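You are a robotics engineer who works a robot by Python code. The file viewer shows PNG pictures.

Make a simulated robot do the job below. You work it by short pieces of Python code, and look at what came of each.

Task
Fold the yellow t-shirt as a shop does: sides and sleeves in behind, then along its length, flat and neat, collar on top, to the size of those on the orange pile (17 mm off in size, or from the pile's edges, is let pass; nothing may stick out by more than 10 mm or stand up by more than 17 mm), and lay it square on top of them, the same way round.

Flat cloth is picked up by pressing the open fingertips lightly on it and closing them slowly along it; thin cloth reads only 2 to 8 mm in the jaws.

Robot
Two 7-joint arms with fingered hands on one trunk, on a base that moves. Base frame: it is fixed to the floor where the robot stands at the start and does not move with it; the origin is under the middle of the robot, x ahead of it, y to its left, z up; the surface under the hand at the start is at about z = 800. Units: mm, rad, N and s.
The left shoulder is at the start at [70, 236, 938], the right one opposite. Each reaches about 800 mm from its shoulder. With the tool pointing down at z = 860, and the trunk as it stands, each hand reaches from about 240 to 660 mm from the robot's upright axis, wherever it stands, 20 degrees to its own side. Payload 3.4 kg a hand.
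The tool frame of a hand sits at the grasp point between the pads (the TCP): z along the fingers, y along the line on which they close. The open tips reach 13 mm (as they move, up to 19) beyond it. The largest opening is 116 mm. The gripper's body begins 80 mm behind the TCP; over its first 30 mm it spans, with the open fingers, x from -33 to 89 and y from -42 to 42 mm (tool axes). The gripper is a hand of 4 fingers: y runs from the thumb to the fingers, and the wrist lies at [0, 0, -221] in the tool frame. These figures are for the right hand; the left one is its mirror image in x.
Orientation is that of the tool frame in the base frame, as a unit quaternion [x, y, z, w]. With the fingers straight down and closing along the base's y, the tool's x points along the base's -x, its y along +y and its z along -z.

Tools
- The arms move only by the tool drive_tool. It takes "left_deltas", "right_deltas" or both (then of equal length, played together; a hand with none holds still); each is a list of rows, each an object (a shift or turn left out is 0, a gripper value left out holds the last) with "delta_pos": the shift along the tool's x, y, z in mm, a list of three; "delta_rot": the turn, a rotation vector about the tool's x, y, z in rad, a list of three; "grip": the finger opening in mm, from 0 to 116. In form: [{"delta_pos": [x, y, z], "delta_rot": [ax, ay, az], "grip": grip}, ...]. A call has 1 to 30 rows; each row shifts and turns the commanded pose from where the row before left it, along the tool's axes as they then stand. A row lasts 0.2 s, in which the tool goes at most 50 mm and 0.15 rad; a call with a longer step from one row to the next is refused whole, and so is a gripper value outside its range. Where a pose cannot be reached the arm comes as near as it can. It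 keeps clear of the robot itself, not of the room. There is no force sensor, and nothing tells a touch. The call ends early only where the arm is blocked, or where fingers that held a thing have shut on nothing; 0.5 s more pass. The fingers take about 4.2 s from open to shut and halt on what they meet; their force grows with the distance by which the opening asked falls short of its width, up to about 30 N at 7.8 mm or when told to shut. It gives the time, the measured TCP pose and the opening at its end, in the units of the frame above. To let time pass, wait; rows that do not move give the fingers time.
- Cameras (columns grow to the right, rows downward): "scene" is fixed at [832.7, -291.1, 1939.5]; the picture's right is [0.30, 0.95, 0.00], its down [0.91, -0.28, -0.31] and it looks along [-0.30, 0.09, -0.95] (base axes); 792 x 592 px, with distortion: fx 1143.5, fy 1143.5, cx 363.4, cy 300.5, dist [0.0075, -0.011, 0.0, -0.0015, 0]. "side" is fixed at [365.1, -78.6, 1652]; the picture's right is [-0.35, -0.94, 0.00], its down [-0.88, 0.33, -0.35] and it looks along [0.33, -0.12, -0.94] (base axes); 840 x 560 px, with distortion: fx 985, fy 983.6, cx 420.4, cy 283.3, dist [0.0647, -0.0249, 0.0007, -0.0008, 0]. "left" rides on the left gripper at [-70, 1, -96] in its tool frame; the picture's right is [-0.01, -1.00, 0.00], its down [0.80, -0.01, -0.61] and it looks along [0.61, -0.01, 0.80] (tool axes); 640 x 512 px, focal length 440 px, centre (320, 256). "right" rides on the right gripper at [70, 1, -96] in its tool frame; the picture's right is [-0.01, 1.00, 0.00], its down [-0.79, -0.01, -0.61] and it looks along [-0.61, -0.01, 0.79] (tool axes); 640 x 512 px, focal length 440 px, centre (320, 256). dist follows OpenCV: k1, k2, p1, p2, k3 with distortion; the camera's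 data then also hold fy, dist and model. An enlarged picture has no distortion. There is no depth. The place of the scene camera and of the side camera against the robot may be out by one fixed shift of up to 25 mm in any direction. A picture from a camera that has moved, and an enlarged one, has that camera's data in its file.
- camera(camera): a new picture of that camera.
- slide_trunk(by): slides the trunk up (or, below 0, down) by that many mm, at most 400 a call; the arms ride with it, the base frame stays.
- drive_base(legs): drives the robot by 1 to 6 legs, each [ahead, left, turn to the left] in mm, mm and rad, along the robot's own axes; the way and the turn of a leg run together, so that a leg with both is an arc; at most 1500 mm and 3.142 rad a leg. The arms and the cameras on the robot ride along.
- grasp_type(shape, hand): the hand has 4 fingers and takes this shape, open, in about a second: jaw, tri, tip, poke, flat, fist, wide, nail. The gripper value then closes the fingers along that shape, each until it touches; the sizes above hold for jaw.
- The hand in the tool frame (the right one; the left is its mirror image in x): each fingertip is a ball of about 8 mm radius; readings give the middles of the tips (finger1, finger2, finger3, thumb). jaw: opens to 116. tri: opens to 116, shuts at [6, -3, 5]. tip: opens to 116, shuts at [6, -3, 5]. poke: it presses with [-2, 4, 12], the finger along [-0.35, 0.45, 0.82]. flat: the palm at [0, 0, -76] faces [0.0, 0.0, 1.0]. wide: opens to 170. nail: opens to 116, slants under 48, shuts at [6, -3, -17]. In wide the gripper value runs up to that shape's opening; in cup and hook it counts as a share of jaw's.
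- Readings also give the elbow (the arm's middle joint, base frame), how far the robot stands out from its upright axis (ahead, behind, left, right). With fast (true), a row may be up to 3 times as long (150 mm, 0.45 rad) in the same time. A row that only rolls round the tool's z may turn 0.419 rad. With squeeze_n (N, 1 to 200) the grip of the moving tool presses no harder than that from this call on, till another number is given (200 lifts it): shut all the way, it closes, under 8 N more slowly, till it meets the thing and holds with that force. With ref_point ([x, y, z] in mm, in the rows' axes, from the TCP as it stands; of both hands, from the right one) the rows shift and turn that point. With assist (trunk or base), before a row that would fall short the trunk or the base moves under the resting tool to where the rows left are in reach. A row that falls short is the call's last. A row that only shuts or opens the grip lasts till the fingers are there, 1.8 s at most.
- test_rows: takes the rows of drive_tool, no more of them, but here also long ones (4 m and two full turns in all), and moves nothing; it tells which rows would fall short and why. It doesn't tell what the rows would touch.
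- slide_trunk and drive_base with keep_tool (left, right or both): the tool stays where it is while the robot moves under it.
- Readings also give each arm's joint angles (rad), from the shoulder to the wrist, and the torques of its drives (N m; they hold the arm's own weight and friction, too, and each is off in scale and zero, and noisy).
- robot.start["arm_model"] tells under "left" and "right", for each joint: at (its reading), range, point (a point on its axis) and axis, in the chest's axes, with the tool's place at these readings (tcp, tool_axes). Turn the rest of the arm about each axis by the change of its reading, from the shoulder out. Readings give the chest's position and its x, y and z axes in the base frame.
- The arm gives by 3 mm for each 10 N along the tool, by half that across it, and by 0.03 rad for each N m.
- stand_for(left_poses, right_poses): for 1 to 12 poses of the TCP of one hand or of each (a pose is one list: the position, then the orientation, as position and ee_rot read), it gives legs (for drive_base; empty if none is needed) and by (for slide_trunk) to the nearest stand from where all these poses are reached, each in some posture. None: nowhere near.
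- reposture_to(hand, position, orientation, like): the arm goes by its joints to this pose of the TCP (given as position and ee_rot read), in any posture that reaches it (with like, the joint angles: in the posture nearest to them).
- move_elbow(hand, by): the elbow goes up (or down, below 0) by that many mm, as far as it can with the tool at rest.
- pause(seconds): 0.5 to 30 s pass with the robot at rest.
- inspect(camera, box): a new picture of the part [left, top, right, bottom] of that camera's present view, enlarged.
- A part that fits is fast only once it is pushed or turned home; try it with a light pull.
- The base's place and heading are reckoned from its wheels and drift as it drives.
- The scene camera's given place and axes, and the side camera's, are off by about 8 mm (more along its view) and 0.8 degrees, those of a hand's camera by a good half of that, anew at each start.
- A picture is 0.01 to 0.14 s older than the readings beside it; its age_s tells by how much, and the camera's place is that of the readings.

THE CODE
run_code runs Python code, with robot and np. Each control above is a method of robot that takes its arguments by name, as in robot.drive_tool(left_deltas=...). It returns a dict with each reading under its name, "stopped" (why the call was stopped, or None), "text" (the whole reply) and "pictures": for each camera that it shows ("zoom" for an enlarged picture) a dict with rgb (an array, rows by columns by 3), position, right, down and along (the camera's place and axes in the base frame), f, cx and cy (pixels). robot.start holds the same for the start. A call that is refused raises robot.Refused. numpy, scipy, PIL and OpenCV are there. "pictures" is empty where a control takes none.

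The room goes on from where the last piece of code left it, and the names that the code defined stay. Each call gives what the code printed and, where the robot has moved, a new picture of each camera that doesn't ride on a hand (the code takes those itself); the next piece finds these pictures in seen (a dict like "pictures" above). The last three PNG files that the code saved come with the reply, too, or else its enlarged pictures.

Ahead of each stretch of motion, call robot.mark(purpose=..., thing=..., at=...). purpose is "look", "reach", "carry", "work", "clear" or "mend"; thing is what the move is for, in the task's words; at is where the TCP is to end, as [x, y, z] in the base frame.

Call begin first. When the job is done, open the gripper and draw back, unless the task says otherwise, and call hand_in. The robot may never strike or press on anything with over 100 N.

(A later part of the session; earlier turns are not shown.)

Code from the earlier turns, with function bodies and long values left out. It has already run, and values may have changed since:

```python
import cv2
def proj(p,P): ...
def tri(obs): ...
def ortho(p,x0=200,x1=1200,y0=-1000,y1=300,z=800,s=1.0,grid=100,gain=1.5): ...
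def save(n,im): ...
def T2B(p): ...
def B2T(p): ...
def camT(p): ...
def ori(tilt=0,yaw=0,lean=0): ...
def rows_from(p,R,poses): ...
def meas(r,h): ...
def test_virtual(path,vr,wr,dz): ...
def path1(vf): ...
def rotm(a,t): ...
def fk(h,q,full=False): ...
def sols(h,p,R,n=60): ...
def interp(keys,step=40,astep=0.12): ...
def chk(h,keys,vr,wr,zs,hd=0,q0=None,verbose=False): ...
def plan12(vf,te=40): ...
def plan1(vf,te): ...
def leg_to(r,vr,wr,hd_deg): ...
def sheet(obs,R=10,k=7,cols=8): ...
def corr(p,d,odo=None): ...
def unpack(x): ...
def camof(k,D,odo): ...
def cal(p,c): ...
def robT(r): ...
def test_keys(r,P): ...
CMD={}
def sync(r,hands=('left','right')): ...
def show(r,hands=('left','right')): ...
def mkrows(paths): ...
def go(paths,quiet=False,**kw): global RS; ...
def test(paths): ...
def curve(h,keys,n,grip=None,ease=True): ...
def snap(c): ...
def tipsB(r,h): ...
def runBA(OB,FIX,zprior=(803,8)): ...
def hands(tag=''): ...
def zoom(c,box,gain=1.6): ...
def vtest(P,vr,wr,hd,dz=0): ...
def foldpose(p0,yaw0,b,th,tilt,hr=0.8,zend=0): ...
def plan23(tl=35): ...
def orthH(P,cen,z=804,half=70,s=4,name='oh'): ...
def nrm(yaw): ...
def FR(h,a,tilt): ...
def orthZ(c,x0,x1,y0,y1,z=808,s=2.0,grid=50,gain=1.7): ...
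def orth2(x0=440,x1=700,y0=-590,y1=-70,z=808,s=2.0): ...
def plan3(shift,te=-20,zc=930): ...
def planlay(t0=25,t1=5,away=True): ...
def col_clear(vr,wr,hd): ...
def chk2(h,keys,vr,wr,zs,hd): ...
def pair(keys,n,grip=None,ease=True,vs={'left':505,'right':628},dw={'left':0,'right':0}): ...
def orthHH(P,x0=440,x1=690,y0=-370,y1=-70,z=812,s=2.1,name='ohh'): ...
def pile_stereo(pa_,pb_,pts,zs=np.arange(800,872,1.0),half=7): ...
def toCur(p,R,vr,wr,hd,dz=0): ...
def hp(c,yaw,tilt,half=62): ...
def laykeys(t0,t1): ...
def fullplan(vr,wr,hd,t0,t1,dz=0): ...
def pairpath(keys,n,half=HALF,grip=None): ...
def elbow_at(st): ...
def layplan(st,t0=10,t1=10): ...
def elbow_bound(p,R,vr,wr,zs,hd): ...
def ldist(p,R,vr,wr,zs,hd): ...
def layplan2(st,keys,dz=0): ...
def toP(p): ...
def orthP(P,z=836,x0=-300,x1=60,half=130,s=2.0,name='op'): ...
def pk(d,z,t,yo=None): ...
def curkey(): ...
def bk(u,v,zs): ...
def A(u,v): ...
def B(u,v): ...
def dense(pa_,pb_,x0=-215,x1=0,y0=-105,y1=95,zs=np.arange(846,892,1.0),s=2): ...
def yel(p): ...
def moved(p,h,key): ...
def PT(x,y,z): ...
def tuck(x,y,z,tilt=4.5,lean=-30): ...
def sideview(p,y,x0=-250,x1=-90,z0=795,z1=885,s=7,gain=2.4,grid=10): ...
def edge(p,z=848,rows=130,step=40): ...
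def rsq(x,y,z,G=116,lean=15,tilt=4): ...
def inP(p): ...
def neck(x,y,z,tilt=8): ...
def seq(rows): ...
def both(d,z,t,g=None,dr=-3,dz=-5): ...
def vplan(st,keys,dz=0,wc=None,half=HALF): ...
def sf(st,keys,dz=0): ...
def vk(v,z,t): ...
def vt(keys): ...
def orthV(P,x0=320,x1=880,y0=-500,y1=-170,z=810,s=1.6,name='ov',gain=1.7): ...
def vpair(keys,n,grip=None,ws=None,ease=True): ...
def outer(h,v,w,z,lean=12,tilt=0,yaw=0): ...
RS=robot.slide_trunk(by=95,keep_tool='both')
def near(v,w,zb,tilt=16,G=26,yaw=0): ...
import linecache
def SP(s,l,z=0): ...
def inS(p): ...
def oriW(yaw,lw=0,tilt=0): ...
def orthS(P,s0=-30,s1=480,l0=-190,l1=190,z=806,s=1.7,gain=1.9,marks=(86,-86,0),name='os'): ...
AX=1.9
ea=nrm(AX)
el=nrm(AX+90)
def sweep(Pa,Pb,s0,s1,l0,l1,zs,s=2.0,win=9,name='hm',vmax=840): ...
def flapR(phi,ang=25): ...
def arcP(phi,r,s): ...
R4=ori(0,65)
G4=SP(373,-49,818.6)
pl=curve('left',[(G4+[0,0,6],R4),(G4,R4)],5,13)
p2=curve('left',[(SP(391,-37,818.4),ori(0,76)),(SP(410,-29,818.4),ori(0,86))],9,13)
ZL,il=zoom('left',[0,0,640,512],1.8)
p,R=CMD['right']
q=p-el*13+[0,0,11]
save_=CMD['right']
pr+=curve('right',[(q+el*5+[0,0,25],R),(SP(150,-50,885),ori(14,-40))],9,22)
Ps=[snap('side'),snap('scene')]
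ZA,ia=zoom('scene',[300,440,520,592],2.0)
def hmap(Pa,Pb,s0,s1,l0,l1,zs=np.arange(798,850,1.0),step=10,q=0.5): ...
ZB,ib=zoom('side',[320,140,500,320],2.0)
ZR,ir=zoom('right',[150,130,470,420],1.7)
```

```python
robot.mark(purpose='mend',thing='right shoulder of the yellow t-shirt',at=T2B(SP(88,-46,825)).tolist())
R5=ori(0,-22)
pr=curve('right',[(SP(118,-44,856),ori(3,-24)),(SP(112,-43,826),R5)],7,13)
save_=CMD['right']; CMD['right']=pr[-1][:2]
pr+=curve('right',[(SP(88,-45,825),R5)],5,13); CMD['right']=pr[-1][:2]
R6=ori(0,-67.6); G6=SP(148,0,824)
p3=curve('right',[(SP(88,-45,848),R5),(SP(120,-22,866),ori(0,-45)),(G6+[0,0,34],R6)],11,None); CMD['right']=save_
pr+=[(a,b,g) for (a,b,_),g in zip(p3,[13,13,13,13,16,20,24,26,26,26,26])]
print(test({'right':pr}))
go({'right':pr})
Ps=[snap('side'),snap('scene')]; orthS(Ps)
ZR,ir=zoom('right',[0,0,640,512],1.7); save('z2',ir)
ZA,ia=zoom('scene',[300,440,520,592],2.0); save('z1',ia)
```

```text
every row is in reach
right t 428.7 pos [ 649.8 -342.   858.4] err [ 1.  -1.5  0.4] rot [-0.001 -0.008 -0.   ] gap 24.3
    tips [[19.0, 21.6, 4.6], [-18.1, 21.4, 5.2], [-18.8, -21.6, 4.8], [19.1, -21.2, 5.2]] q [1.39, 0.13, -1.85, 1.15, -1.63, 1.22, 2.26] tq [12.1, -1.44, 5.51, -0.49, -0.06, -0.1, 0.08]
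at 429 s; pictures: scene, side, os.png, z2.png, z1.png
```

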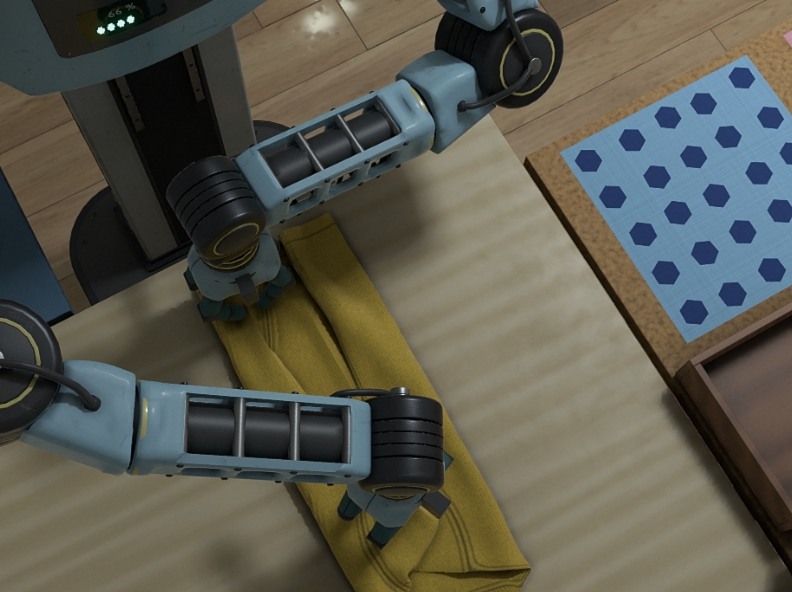

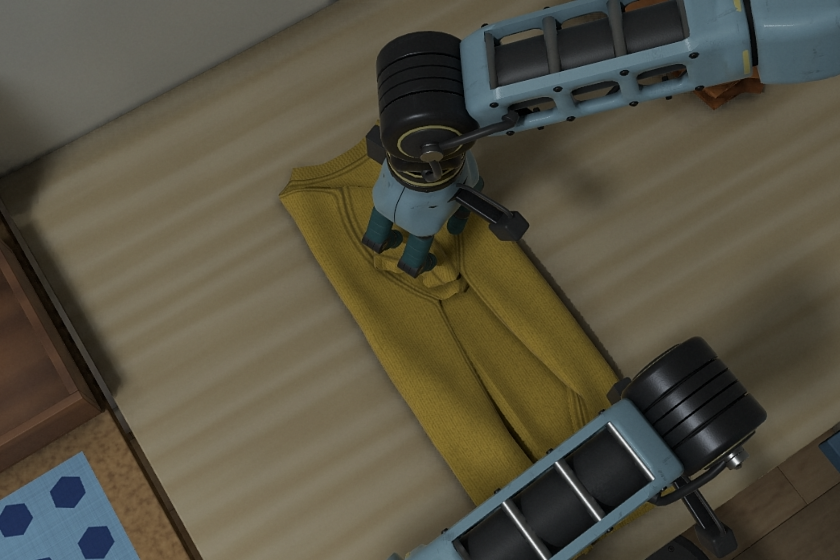

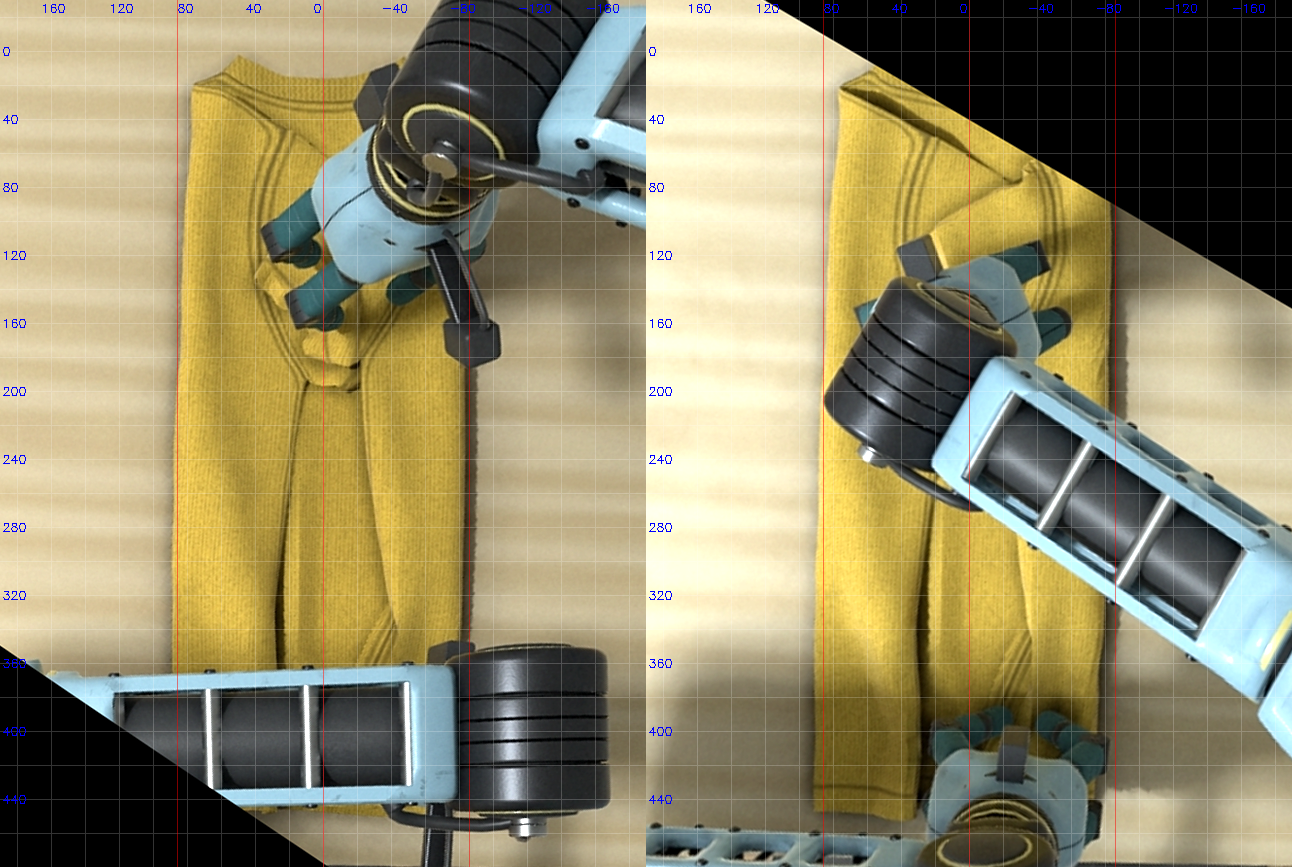

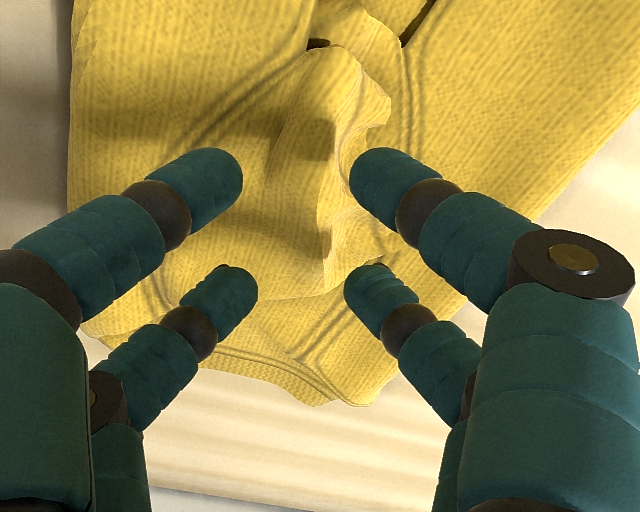

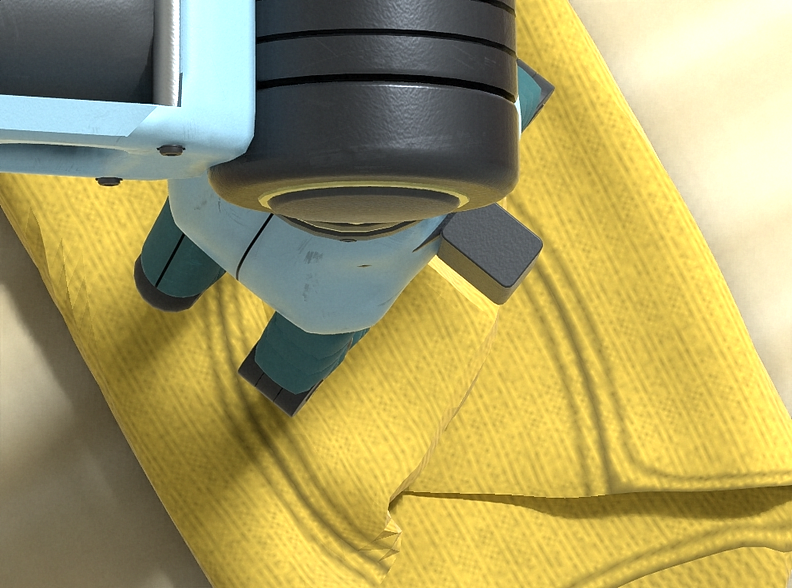

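```python
G6=SP(145,2,823.5)
im=ir.copy()
for x in (19,-19):
    for y in (21,-21):
        q=G6+R6@[x,y,13]; uv=proj(ZR,q+[0,0,6]); cv2.circle(im,(int(uv[0]),int(uv[1])),5,(255,0,0),2)
save('z1',im)
```

```text
at 429 s; pictures: z1.png
```

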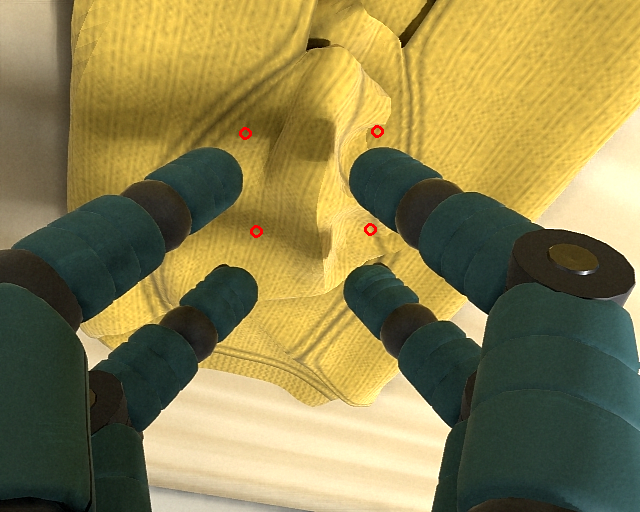

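```python
G6=SP(143,-4,823.5); dsp=-R6[:,1] if (R6[:,1]@el)<0 else R6[:,1]
robot.mark(purpose='mend',thing='right sleeve of the yellow t-shirt',at=T2B(G6+dsp*13).tolist())
pr=curve('right',[(G6+[0,0,14],R6),(G6,R6)],5,26)
pr+=[(G6+dsp*13*k/6,R6,26+26*k/6) for k in range(1,7)]+[(G6+dsp*13,R6,52)]
save_=CMD['right']; CMD['right']=pr[-1][:2]
p3=curve('right',[(G6+dsp*13+[0,0,25],R6),(SP(200,-70,885),ori(0,-50)),(SP(260,-150,895),ori(0,-30))],12,None); CMD['right']=save_
pr+=[(a,b,g) for (a,b,_),g in zip(p3,[52,52,52,48,44,40,36,32,28,24,24,24])]
print(test({'right':pr}))
go({'right':pr})
Ps=[snap('side'),snap('scene')]; orthS(Ps)
ZA,ia=zoom('scene',[300,420,530,592],2.0); save('z1',ia)
ZB,ib=zoom('side',[290,110,510,330],2.0); save('z2',ib)
hmap(ZB,ZA,50,210,-100,90)
```

```text
every row is in reach
right t 434.0 pos [ 541.1 -495.2  894.5] err [-0.7 -1.2 -0.5] rot [ 0.006 -0.008 -0.005] gap 25.1
    tips [[18.6, 18.2, 4.0], [-18.9, 20.5, 4.2], [-19.3, -19.9, 4.7], [17.8, -19.9, 4.8]] q [1.56, 0.83, -1.98, 2.03, -1.78, 1.2, 1.8] tq [9.71, -0.65, 5.83, 0.17, -0.02, -0.02, 0.07]
       90   80   70   60   50   40   30   20   10    0  -10  -20  -30  -40  -50  -60  -70  -80  -90
  50    4    4    5   15   11   11   11    9    5    4    .    .    .    .    .    .    .    .    .
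  60    4    5    5   13    9    9    9    9    6    5    .    .    .    .    .    .    .    .    .
  70    7    7   13   12    8    6    6    8    7    6    .    .    .    .    .    .    .    .    .
  80    8    8   13   11    7    6    6    7    7    .    .    .    .   17    .    .    .    .    .
  90    8    8   13   10    7    6    6    7    .   20   20   21   22   19   18   18    .    .    .
 100    9    9   13   10    7    6    6    .   20   20   19   19   19   20   20   20    .    .    .
 110    8    8   13   10    7    7    7   19   18   16   16   16   15   20   20   20    .    9    .
 120    8    8   14    9    7    7   24   18   14   13   14   14   14   20   20   20   19    9    .
 130    8    9   14   10    .    .   14   13   13   14    .    .   18   21   20   19   19    9   -2
 140    7    7   15   10   14   13   14   13   14    .   22   22   21   19   18   18    .    9    .
 150    9    9   16   10   13   14   16   17    .   25   25   23   20   16   16   17   18    9   -1
 160   10   10   16   10    .   13    .   15   14   25   25   22   17   15   15   17   19   10   -2
 170   21   21   17    .    8    8    8   14   14   16   25   21   17   16   16   17    .   11    .
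 180   21   20   19   18    9    8    8   44   16   17   18   19   17   16   16   17    .    .    .
 190   21   20   18   17   16    .    8    8    7    .   17   18   18   17   16   19    .    .    .
 200   20   19   18   17   16   15    .    7    7    .    .    .   18   17   17   20    .    .    .
at 434 s; pictures: scene, side, os.png, z1.png, z2.png
```

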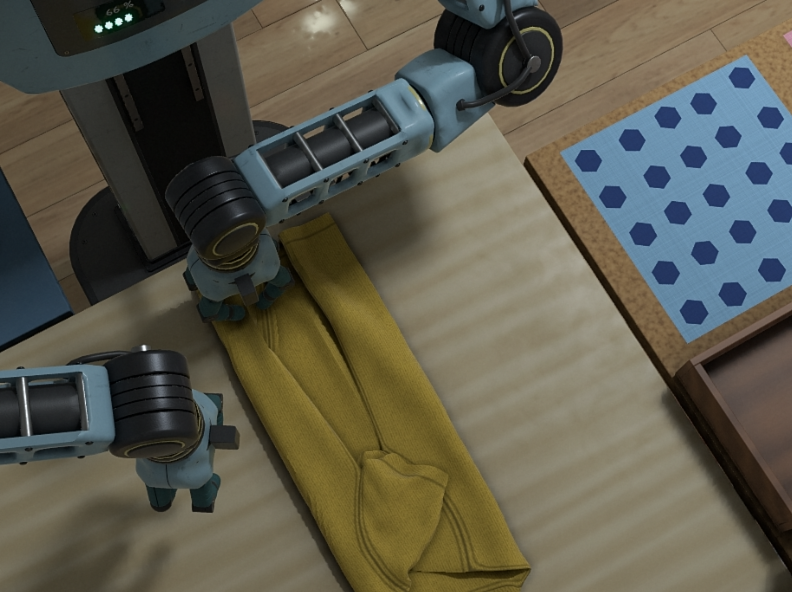

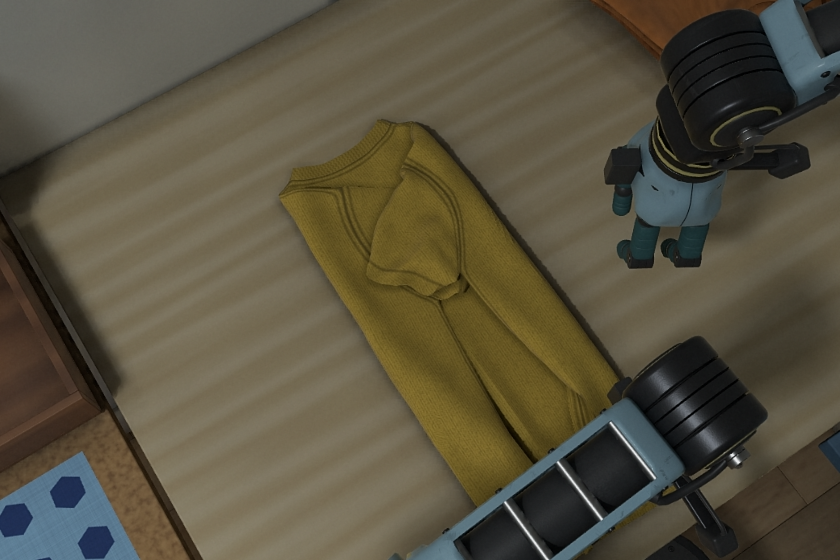

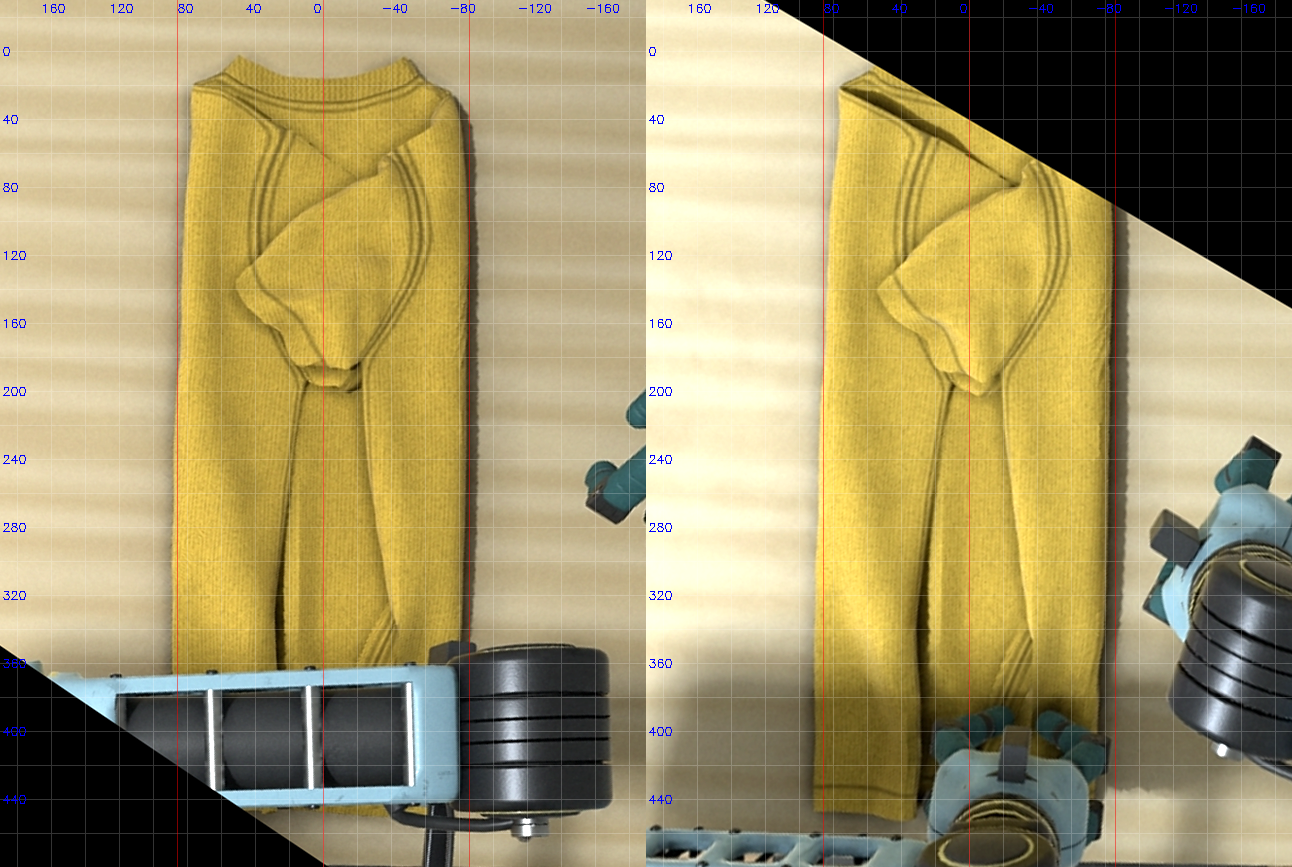

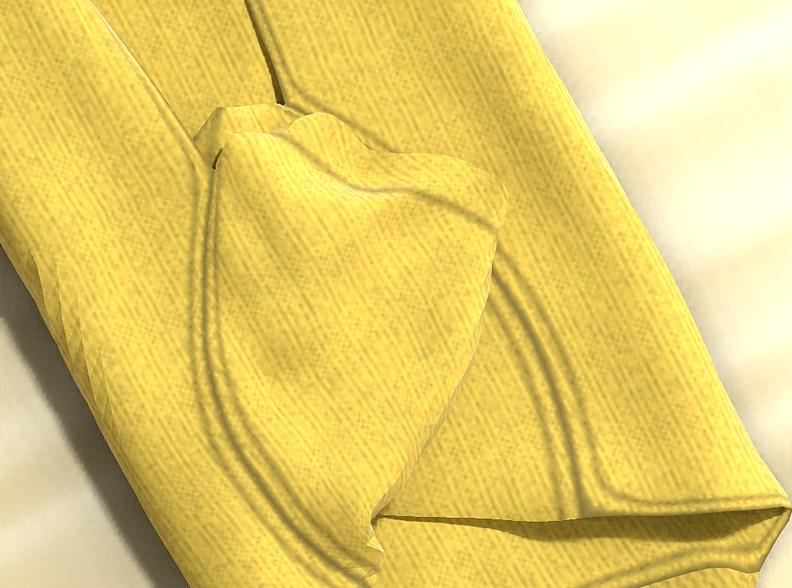

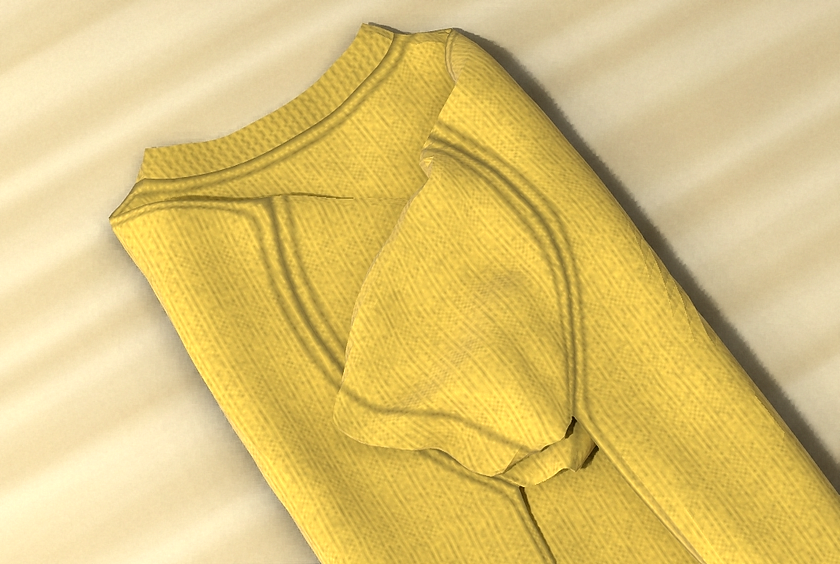

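```python
ks=sorted([k for k in linecache.cache if k.startswith('code')],key=lambda k:int(k[4:]))
print(len(ks),ks[:3],ks[-1])
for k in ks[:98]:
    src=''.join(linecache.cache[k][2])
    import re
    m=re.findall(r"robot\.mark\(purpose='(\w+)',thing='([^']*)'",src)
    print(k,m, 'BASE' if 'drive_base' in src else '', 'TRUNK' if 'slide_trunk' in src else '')
```

```text
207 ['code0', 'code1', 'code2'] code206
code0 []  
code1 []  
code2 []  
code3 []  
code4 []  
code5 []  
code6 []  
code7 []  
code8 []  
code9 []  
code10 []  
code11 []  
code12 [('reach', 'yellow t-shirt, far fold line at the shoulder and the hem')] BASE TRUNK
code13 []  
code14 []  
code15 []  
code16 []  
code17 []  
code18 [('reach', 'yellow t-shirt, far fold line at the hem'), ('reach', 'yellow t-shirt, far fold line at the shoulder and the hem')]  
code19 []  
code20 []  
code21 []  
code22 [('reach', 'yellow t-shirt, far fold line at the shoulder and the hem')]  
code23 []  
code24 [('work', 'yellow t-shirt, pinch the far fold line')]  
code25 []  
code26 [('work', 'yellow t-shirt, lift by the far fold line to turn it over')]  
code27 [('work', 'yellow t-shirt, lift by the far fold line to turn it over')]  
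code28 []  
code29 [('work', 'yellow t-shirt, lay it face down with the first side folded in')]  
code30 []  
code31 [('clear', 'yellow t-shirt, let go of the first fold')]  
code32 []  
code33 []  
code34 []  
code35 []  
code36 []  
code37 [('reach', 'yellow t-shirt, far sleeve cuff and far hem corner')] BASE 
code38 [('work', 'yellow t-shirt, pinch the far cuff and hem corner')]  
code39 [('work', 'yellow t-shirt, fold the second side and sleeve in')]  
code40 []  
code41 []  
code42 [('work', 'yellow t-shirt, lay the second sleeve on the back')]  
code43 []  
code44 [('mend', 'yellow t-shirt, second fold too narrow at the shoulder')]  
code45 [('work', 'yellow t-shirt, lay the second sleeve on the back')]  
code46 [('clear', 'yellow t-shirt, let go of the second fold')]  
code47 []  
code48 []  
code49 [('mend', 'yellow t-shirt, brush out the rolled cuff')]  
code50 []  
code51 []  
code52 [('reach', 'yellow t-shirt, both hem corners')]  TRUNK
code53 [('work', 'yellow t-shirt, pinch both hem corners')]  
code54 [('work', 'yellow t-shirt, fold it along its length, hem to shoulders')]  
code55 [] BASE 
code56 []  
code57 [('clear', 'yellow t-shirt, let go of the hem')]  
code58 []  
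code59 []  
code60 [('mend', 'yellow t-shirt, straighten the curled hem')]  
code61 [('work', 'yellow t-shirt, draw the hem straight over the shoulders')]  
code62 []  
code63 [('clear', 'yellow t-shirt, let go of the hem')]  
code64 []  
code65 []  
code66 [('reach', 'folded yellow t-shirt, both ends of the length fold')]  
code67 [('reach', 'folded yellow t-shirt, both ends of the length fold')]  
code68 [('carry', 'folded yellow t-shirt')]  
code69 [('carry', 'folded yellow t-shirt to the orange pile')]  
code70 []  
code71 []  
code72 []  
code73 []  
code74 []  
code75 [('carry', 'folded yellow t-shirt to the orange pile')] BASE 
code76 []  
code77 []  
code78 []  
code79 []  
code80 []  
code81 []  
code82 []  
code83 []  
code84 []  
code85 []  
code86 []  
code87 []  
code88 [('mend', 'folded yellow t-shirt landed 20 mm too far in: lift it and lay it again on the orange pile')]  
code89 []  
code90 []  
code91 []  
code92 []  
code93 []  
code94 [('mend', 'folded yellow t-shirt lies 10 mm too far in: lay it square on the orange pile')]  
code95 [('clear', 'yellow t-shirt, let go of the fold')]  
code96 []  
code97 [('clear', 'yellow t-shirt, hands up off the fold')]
at 434 s; pictures: none, as the robot has not moved
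```

```python
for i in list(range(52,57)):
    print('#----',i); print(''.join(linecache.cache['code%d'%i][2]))
print(robT(RS), RS['stands out'])
```

```text
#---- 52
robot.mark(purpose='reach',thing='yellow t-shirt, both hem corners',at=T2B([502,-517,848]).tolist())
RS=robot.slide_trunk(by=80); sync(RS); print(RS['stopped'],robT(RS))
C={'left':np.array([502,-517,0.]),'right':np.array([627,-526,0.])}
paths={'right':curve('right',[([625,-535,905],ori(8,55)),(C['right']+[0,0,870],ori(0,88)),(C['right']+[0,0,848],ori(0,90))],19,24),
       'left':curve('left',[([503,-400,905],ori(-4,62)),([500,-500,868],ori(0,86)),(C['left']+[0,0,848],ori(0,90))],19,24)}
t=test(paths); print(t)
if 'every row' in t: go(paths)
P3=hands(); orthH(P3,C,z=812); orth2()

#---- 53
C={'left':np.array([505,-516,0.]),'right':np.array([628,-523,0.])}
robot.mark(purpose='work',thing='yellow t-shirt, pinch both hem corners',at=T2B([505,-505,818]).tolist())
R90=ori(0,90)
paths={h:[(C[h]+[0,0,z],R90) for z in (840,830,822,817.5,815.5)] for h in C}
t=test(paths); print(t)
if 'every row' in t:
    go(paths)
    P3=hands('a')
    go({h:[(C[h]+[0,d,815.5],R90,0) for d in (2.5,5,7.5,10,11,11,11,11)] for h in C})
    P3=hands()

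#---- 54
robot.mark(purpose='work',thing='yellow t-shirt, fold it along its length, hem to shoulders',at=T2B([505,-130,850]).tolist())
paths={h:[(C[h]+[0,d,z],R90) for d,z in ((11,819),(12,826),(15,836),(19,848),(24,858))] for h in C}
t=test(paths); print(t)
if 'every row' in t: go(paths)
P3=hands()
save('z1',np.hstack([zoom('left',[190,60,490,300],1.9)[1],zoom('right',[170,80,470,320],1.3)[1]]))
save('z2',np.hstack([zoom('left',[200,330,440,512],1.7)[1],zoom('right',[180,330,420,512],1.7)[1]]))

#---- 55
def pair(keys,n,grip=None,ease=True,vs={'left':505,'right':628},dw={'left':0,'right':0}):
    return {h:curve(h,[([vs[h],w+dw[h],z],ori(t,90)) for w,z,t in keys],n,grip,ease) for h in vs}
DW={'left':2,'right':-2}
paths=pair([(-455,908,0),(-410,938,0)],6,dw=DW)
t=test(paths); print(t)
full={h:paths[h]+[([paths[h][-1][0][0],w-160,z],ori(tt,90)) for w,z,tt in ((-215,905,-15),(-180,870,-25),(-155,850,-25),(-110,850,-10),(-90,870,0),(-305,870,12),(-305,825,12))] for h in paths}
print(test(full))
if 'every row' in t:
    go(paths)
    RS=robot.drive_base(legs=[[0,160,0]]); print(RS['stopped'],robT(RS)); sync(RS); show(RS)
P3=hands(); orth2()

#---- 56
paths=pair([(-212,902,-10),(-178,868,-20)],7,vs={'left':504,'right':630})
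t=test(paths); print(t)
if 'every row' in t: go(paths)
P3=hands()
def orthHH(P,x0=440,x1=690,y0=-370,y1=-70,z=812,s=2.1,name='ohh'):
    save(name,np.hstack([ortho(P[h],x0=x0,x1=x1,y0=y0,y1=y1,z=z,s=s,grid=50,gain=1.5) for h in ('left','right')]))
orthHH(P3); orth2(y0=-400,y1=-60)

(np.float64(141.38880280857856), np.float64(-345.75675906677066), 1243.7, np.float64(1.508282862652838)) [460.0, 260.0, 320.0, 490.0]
at 434 s; pictures: none, as the robot has not moved
```

```python
p,R=CMD['left']
HL={'left':59,'right':-45}
robot.mark(purpose='reach',thing='both hem corners of the yellow t-shirt',at=T2B(SP(428,HL['left'],852)).tolist())
pl=curve('left',[(p+[0,0,26],R),(SP(418,10,868),ori(0,60)),(SP(426,55,872),ori(0,22)),(SP(428,HL['left'],856),ori(0,AX))],19,None)
pl=[(a,b,13 if i<4 else min(24,13+3*(i-3))) for i,(a,b,_) in enumerate(pl)]
pr=[CMD['right']+(24,)]*3+curve('right',[(SP(350,-125,892),ori(0,-15)),(SP(418,-65,876),ori(0,-2)),(SP(428,HL['right'],856),ori(0,AX))],16,24)
t=test({'left':pl,'right':pr}); print(t)
if 'every row' in t: go({'left':pl,'right':pr})
Ph=hands()
orthS([Ph['left'],Ph['right']],s0=330,s1=490,l0=-110,l1=120,z=805,s=3.0,gain=1.7)
Ps=[snap('side'),snap('scene')]; orthS(Ps,name='os2')
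```

```text
every row is in reach
left t 438.3 pos [ 367.  -290.6  856.4] err [0.  0.2 0.4] rot [ 0.002 -0.006  0.003] gap 22.1
    tips [[-19.3, 19.4, 4.4], [18.7, 19.9, 5.3], [18.6, -20.0, 5.1], [-19.4, -20.1, 5.2]] q [0.9, 0.53, -1.69, 2.28, -2.31, 1.62, 1.78] tq [7.85, -0.97, 4.2, 3.76, 0.0, 0.04, -0.03]
right t 438.3 pos [ 370.2 -394.2  854.9] err [-0.2  0.5 -1.1] rot [ 0.     0.    -0.005] gap 25.1
    tips [[18.6, 18.2, 4.0], [-18.9, 20.5, 4.2], [-19.3, -19.9, 4.7], [17.8, -19.9, 4.8]] q [1.4, 0.42, -2.09, 2.3, -2.1, 1.26, 2.01] tq [7.4, -0.72, 4.49, 2.1, -0.13, -0.01, 0.11]
at 438 s; pictures: scene, side, hands.png, os.png, os2.png
```

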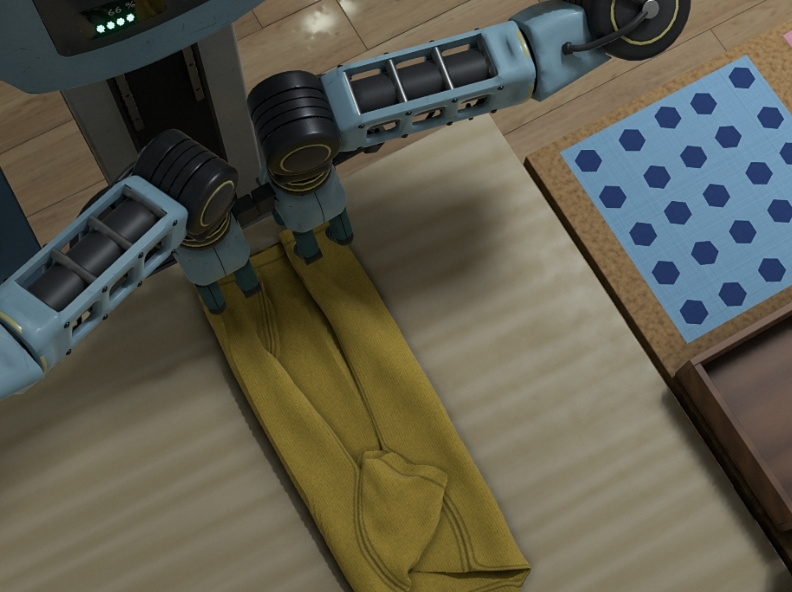

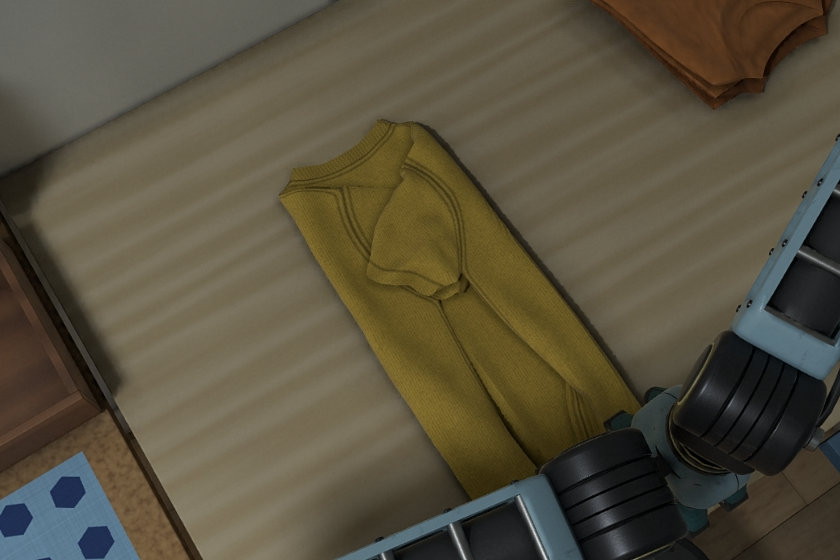

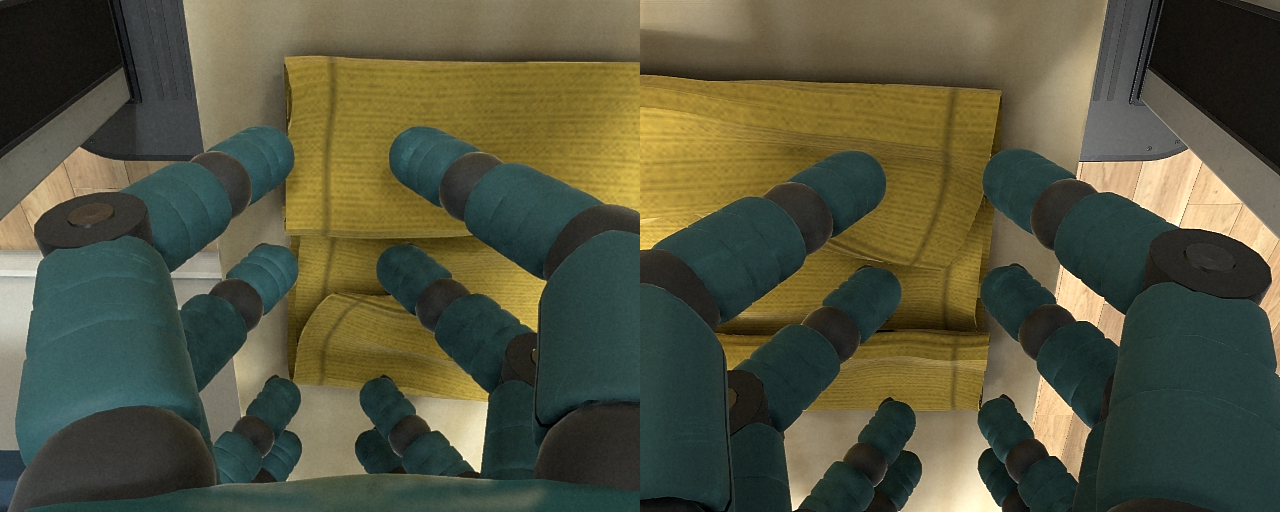

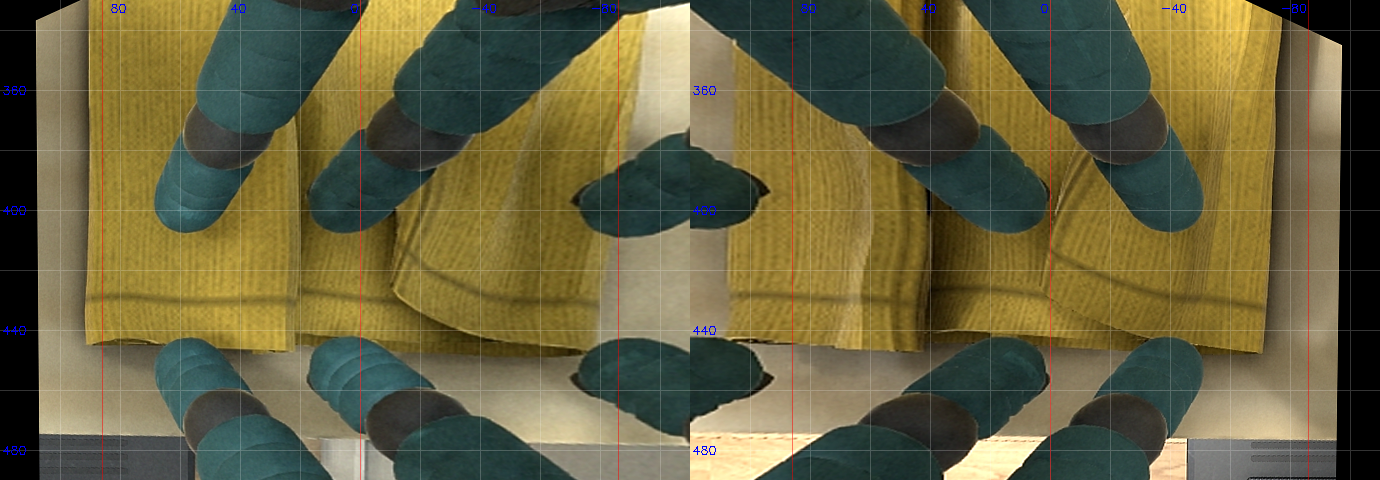

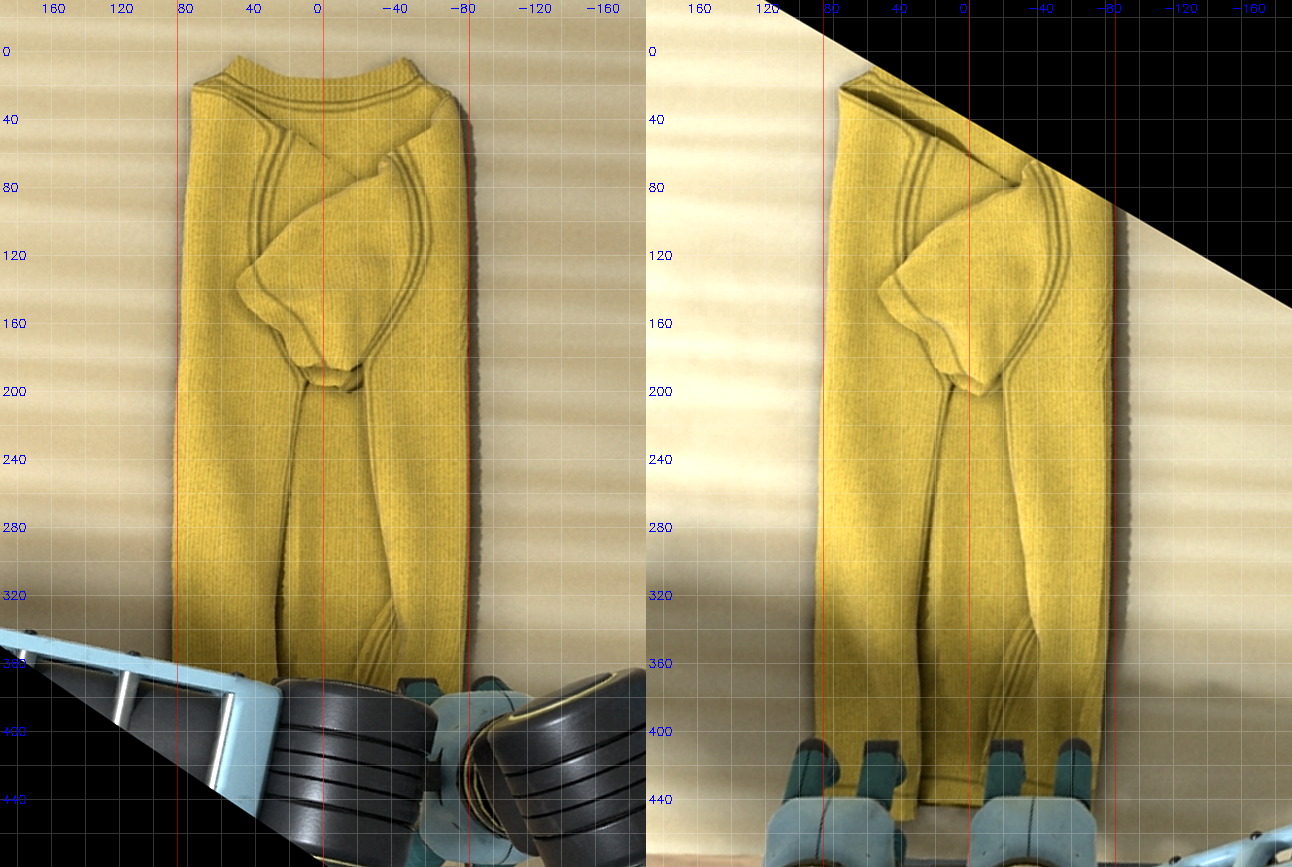

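```python
RH=ori(0,AX); GH={'left':SP(420,59.5,816.2),'right':SP(421,-45.5,817.2)}
robot.mark(purpose='reach',thing='both hem corners of the yellow t-shirt',at=T2B(GH['left']).tolist())
go({h:curve(h,[(GH[h]+[0,0,16],RH),(GH[h],RH)],7,24) for h in GH})
Ph=hands()
```

```text
left t 440.2 pos [ 375.5 -290.2  818.7] err [ 0.5 -0.2  2.5] rot [-0.001 -0.006  0.002] gap 23.4
    tips [[-19.0, 20.1, 4.5], [18.7, 19.9, 5.3], [18.6, -20.0, 5.1], [-19.4, -20.1, 5.2]] q [0.86, 0.53, -1.73, 2.17, -2.38, 1.52, 1.72] tq [6.54, 0.2, 2.62, 2.88, -0.27, 0.13, -0.02]
right t 440.2 pos [ 377.9 -394.9  817.5] err [0.4 0.1 0.3] rot [-0.    -0.003 -0.005] gap 25.1
    tips [[18.6, 18.2, 4.0], [-18.9, 20.5, 4.2], [-19.3, -19.9, 4.7], [17.8, -19.9, 4.8]] q [1.33, 0.4, -2.14, 2.19, -2.18, 1.2, 1.97] tq [7.21, -0.26, 3.7, 2.01, 0.08, -0.16, 0.1]
at 440 s; pictures: scene, side, hands.png
```

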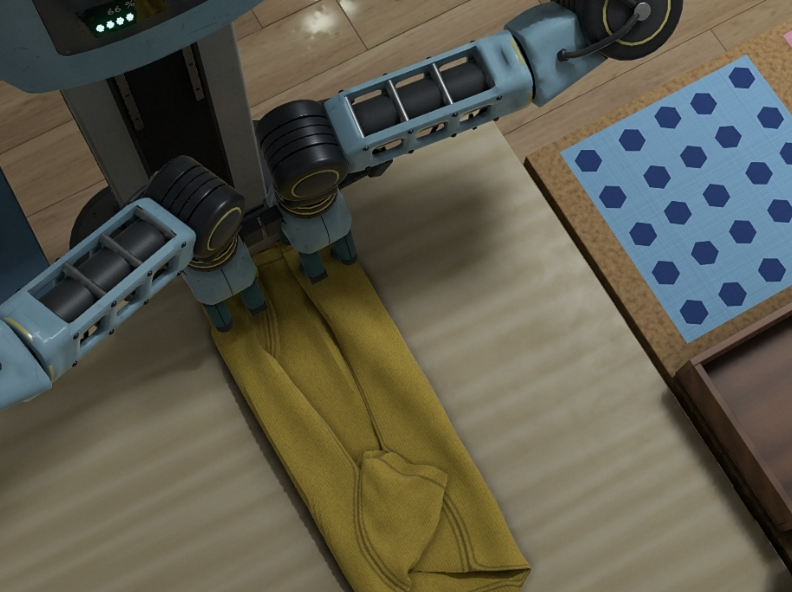

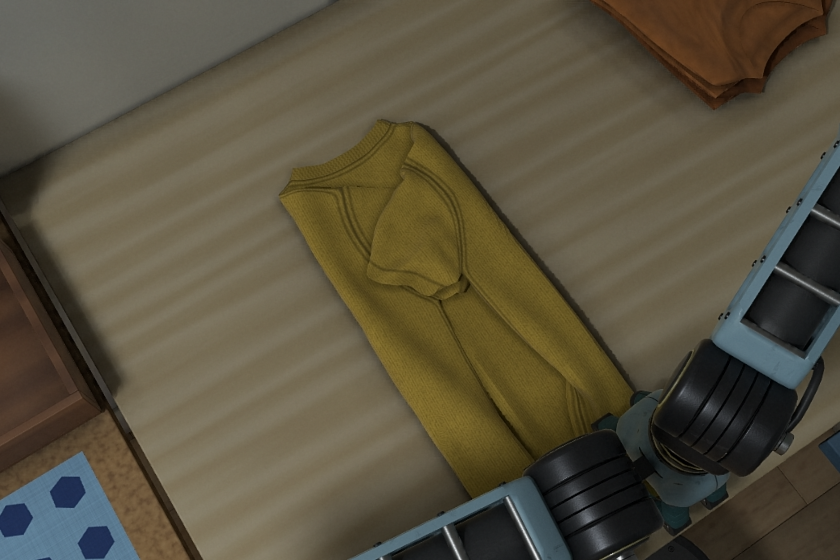

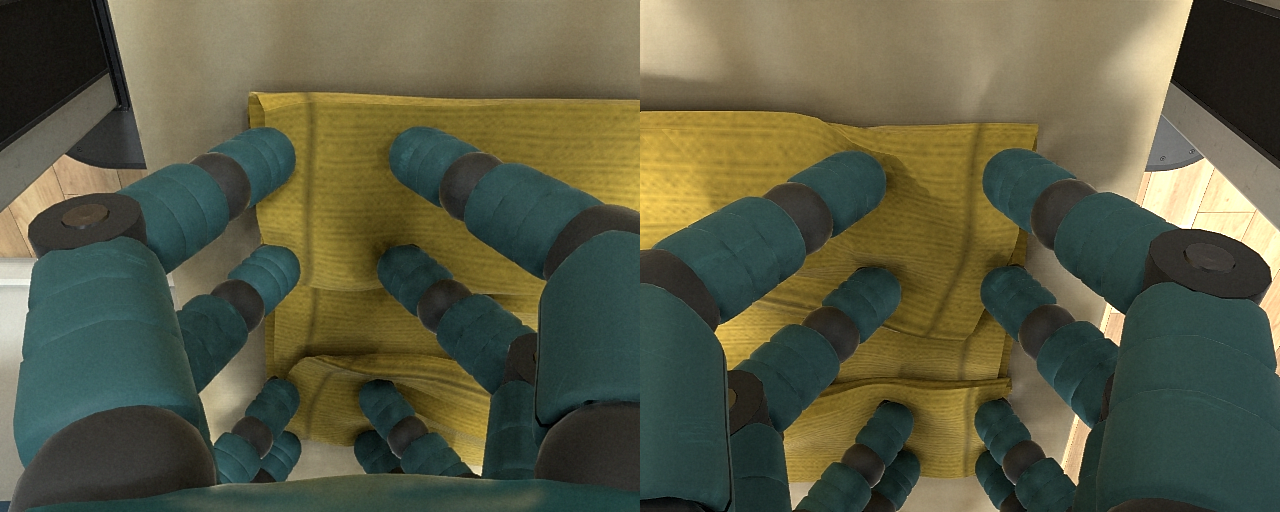

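```python
robot.mark(purpose='work',thing='yellow t-shirt, fold it along its length, hem to shoulders',at=T2B(SP(64,55,845)).tolist())
go({h:[(GH[h]+ea*d,RH,0) for d in (2.5,5,7.5,9,10,10,10,10)] for h in GH})
Ph=hands('a')
go({h:[(GH[h]+ea*d+[0,0,z],RH,0) for d,z in ((10,3),(11,10),(14,20),(18,32),(23,42))] for h in GH})
Ph=hands()
save('z1',np.hstack([zoom('left',[190,60,490,400],1.7)[1],zoom('right',[150,80,450,420],1.7)[1]]))
```

```text
left t 442.5 pos [ 384.6 -290.1  818.7] err [-0.3 -0.4  2.5] rot [-0.001 -0.006  0.003] gap 0.0
    tips [[-19.0, 12.3, 5.3], [18.2, 13.0, 3.7], [19.3, -3.2, 3.9], [-19.6, -4.2, 5.0]] q [0.87, 0.53, -1.72, 2.15, -2.35, 1.51, 1.7] tq [6.78, -0.53, 2.96, 2.5, -0.32, 0.44, -0.01]
right t 442.5 pos [ 387.2 -394.4  818.4] err [-0.3  0.2  1.2] rot [ 0.003 -0.    -0.005] gap 0.0
    tips [[18.5, 9.4, 5.5], [-19.0, 9.4, 5.2], [-19.2, -6.6, 5.4], [18.3, -6.7, 4.6]] q [1.35, 0.4, -2.14, 2.17, -2.15, 1.18, 1.94] tq [7.4, -0.16, 3.37, 0.76, -0.24, 0.14, 0.06]
left t 444.0 pos [ 398.  -289.4  859.1] err [ 0.  -0.2  0.9] rot [-0.001 -0.006  0.003] gap 0.0
    tips [[-19.0, 12.3, 5.3], [18.2, 13.0, 3.7], [19.3, -3.2, 3.9], [-19.6, -4.2, 5.0]] q [0.93, 0.54, -1.64, 2.22, -2.25, 1.59, 1.7] tq [9.15, -0.69, 4.49, 3.53, 0.02, 0.22, 0.02]
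right t 444.0 pos [ 400.1 -394.3  858.3] err [-0.4 -0.1 -0.9] rot [ 0.     0.    -0.005] gap 0.0
    tips [[18.5, 9.4, 5.5], [-19.0, 9.4, 5.2], [-19.2, -6.6, 5.4], [18.3, -6.7, 4.6]] q [1.43, 0.45, -2.06, 2.24, -2.04, 1.23, 1.9] tq [8.41, -0.74, 4.85, 1.63, -0.03, 0.02, 0.08]
at 444 s; pictures: scene, side, handsa.png, hands.png, z1.png
```

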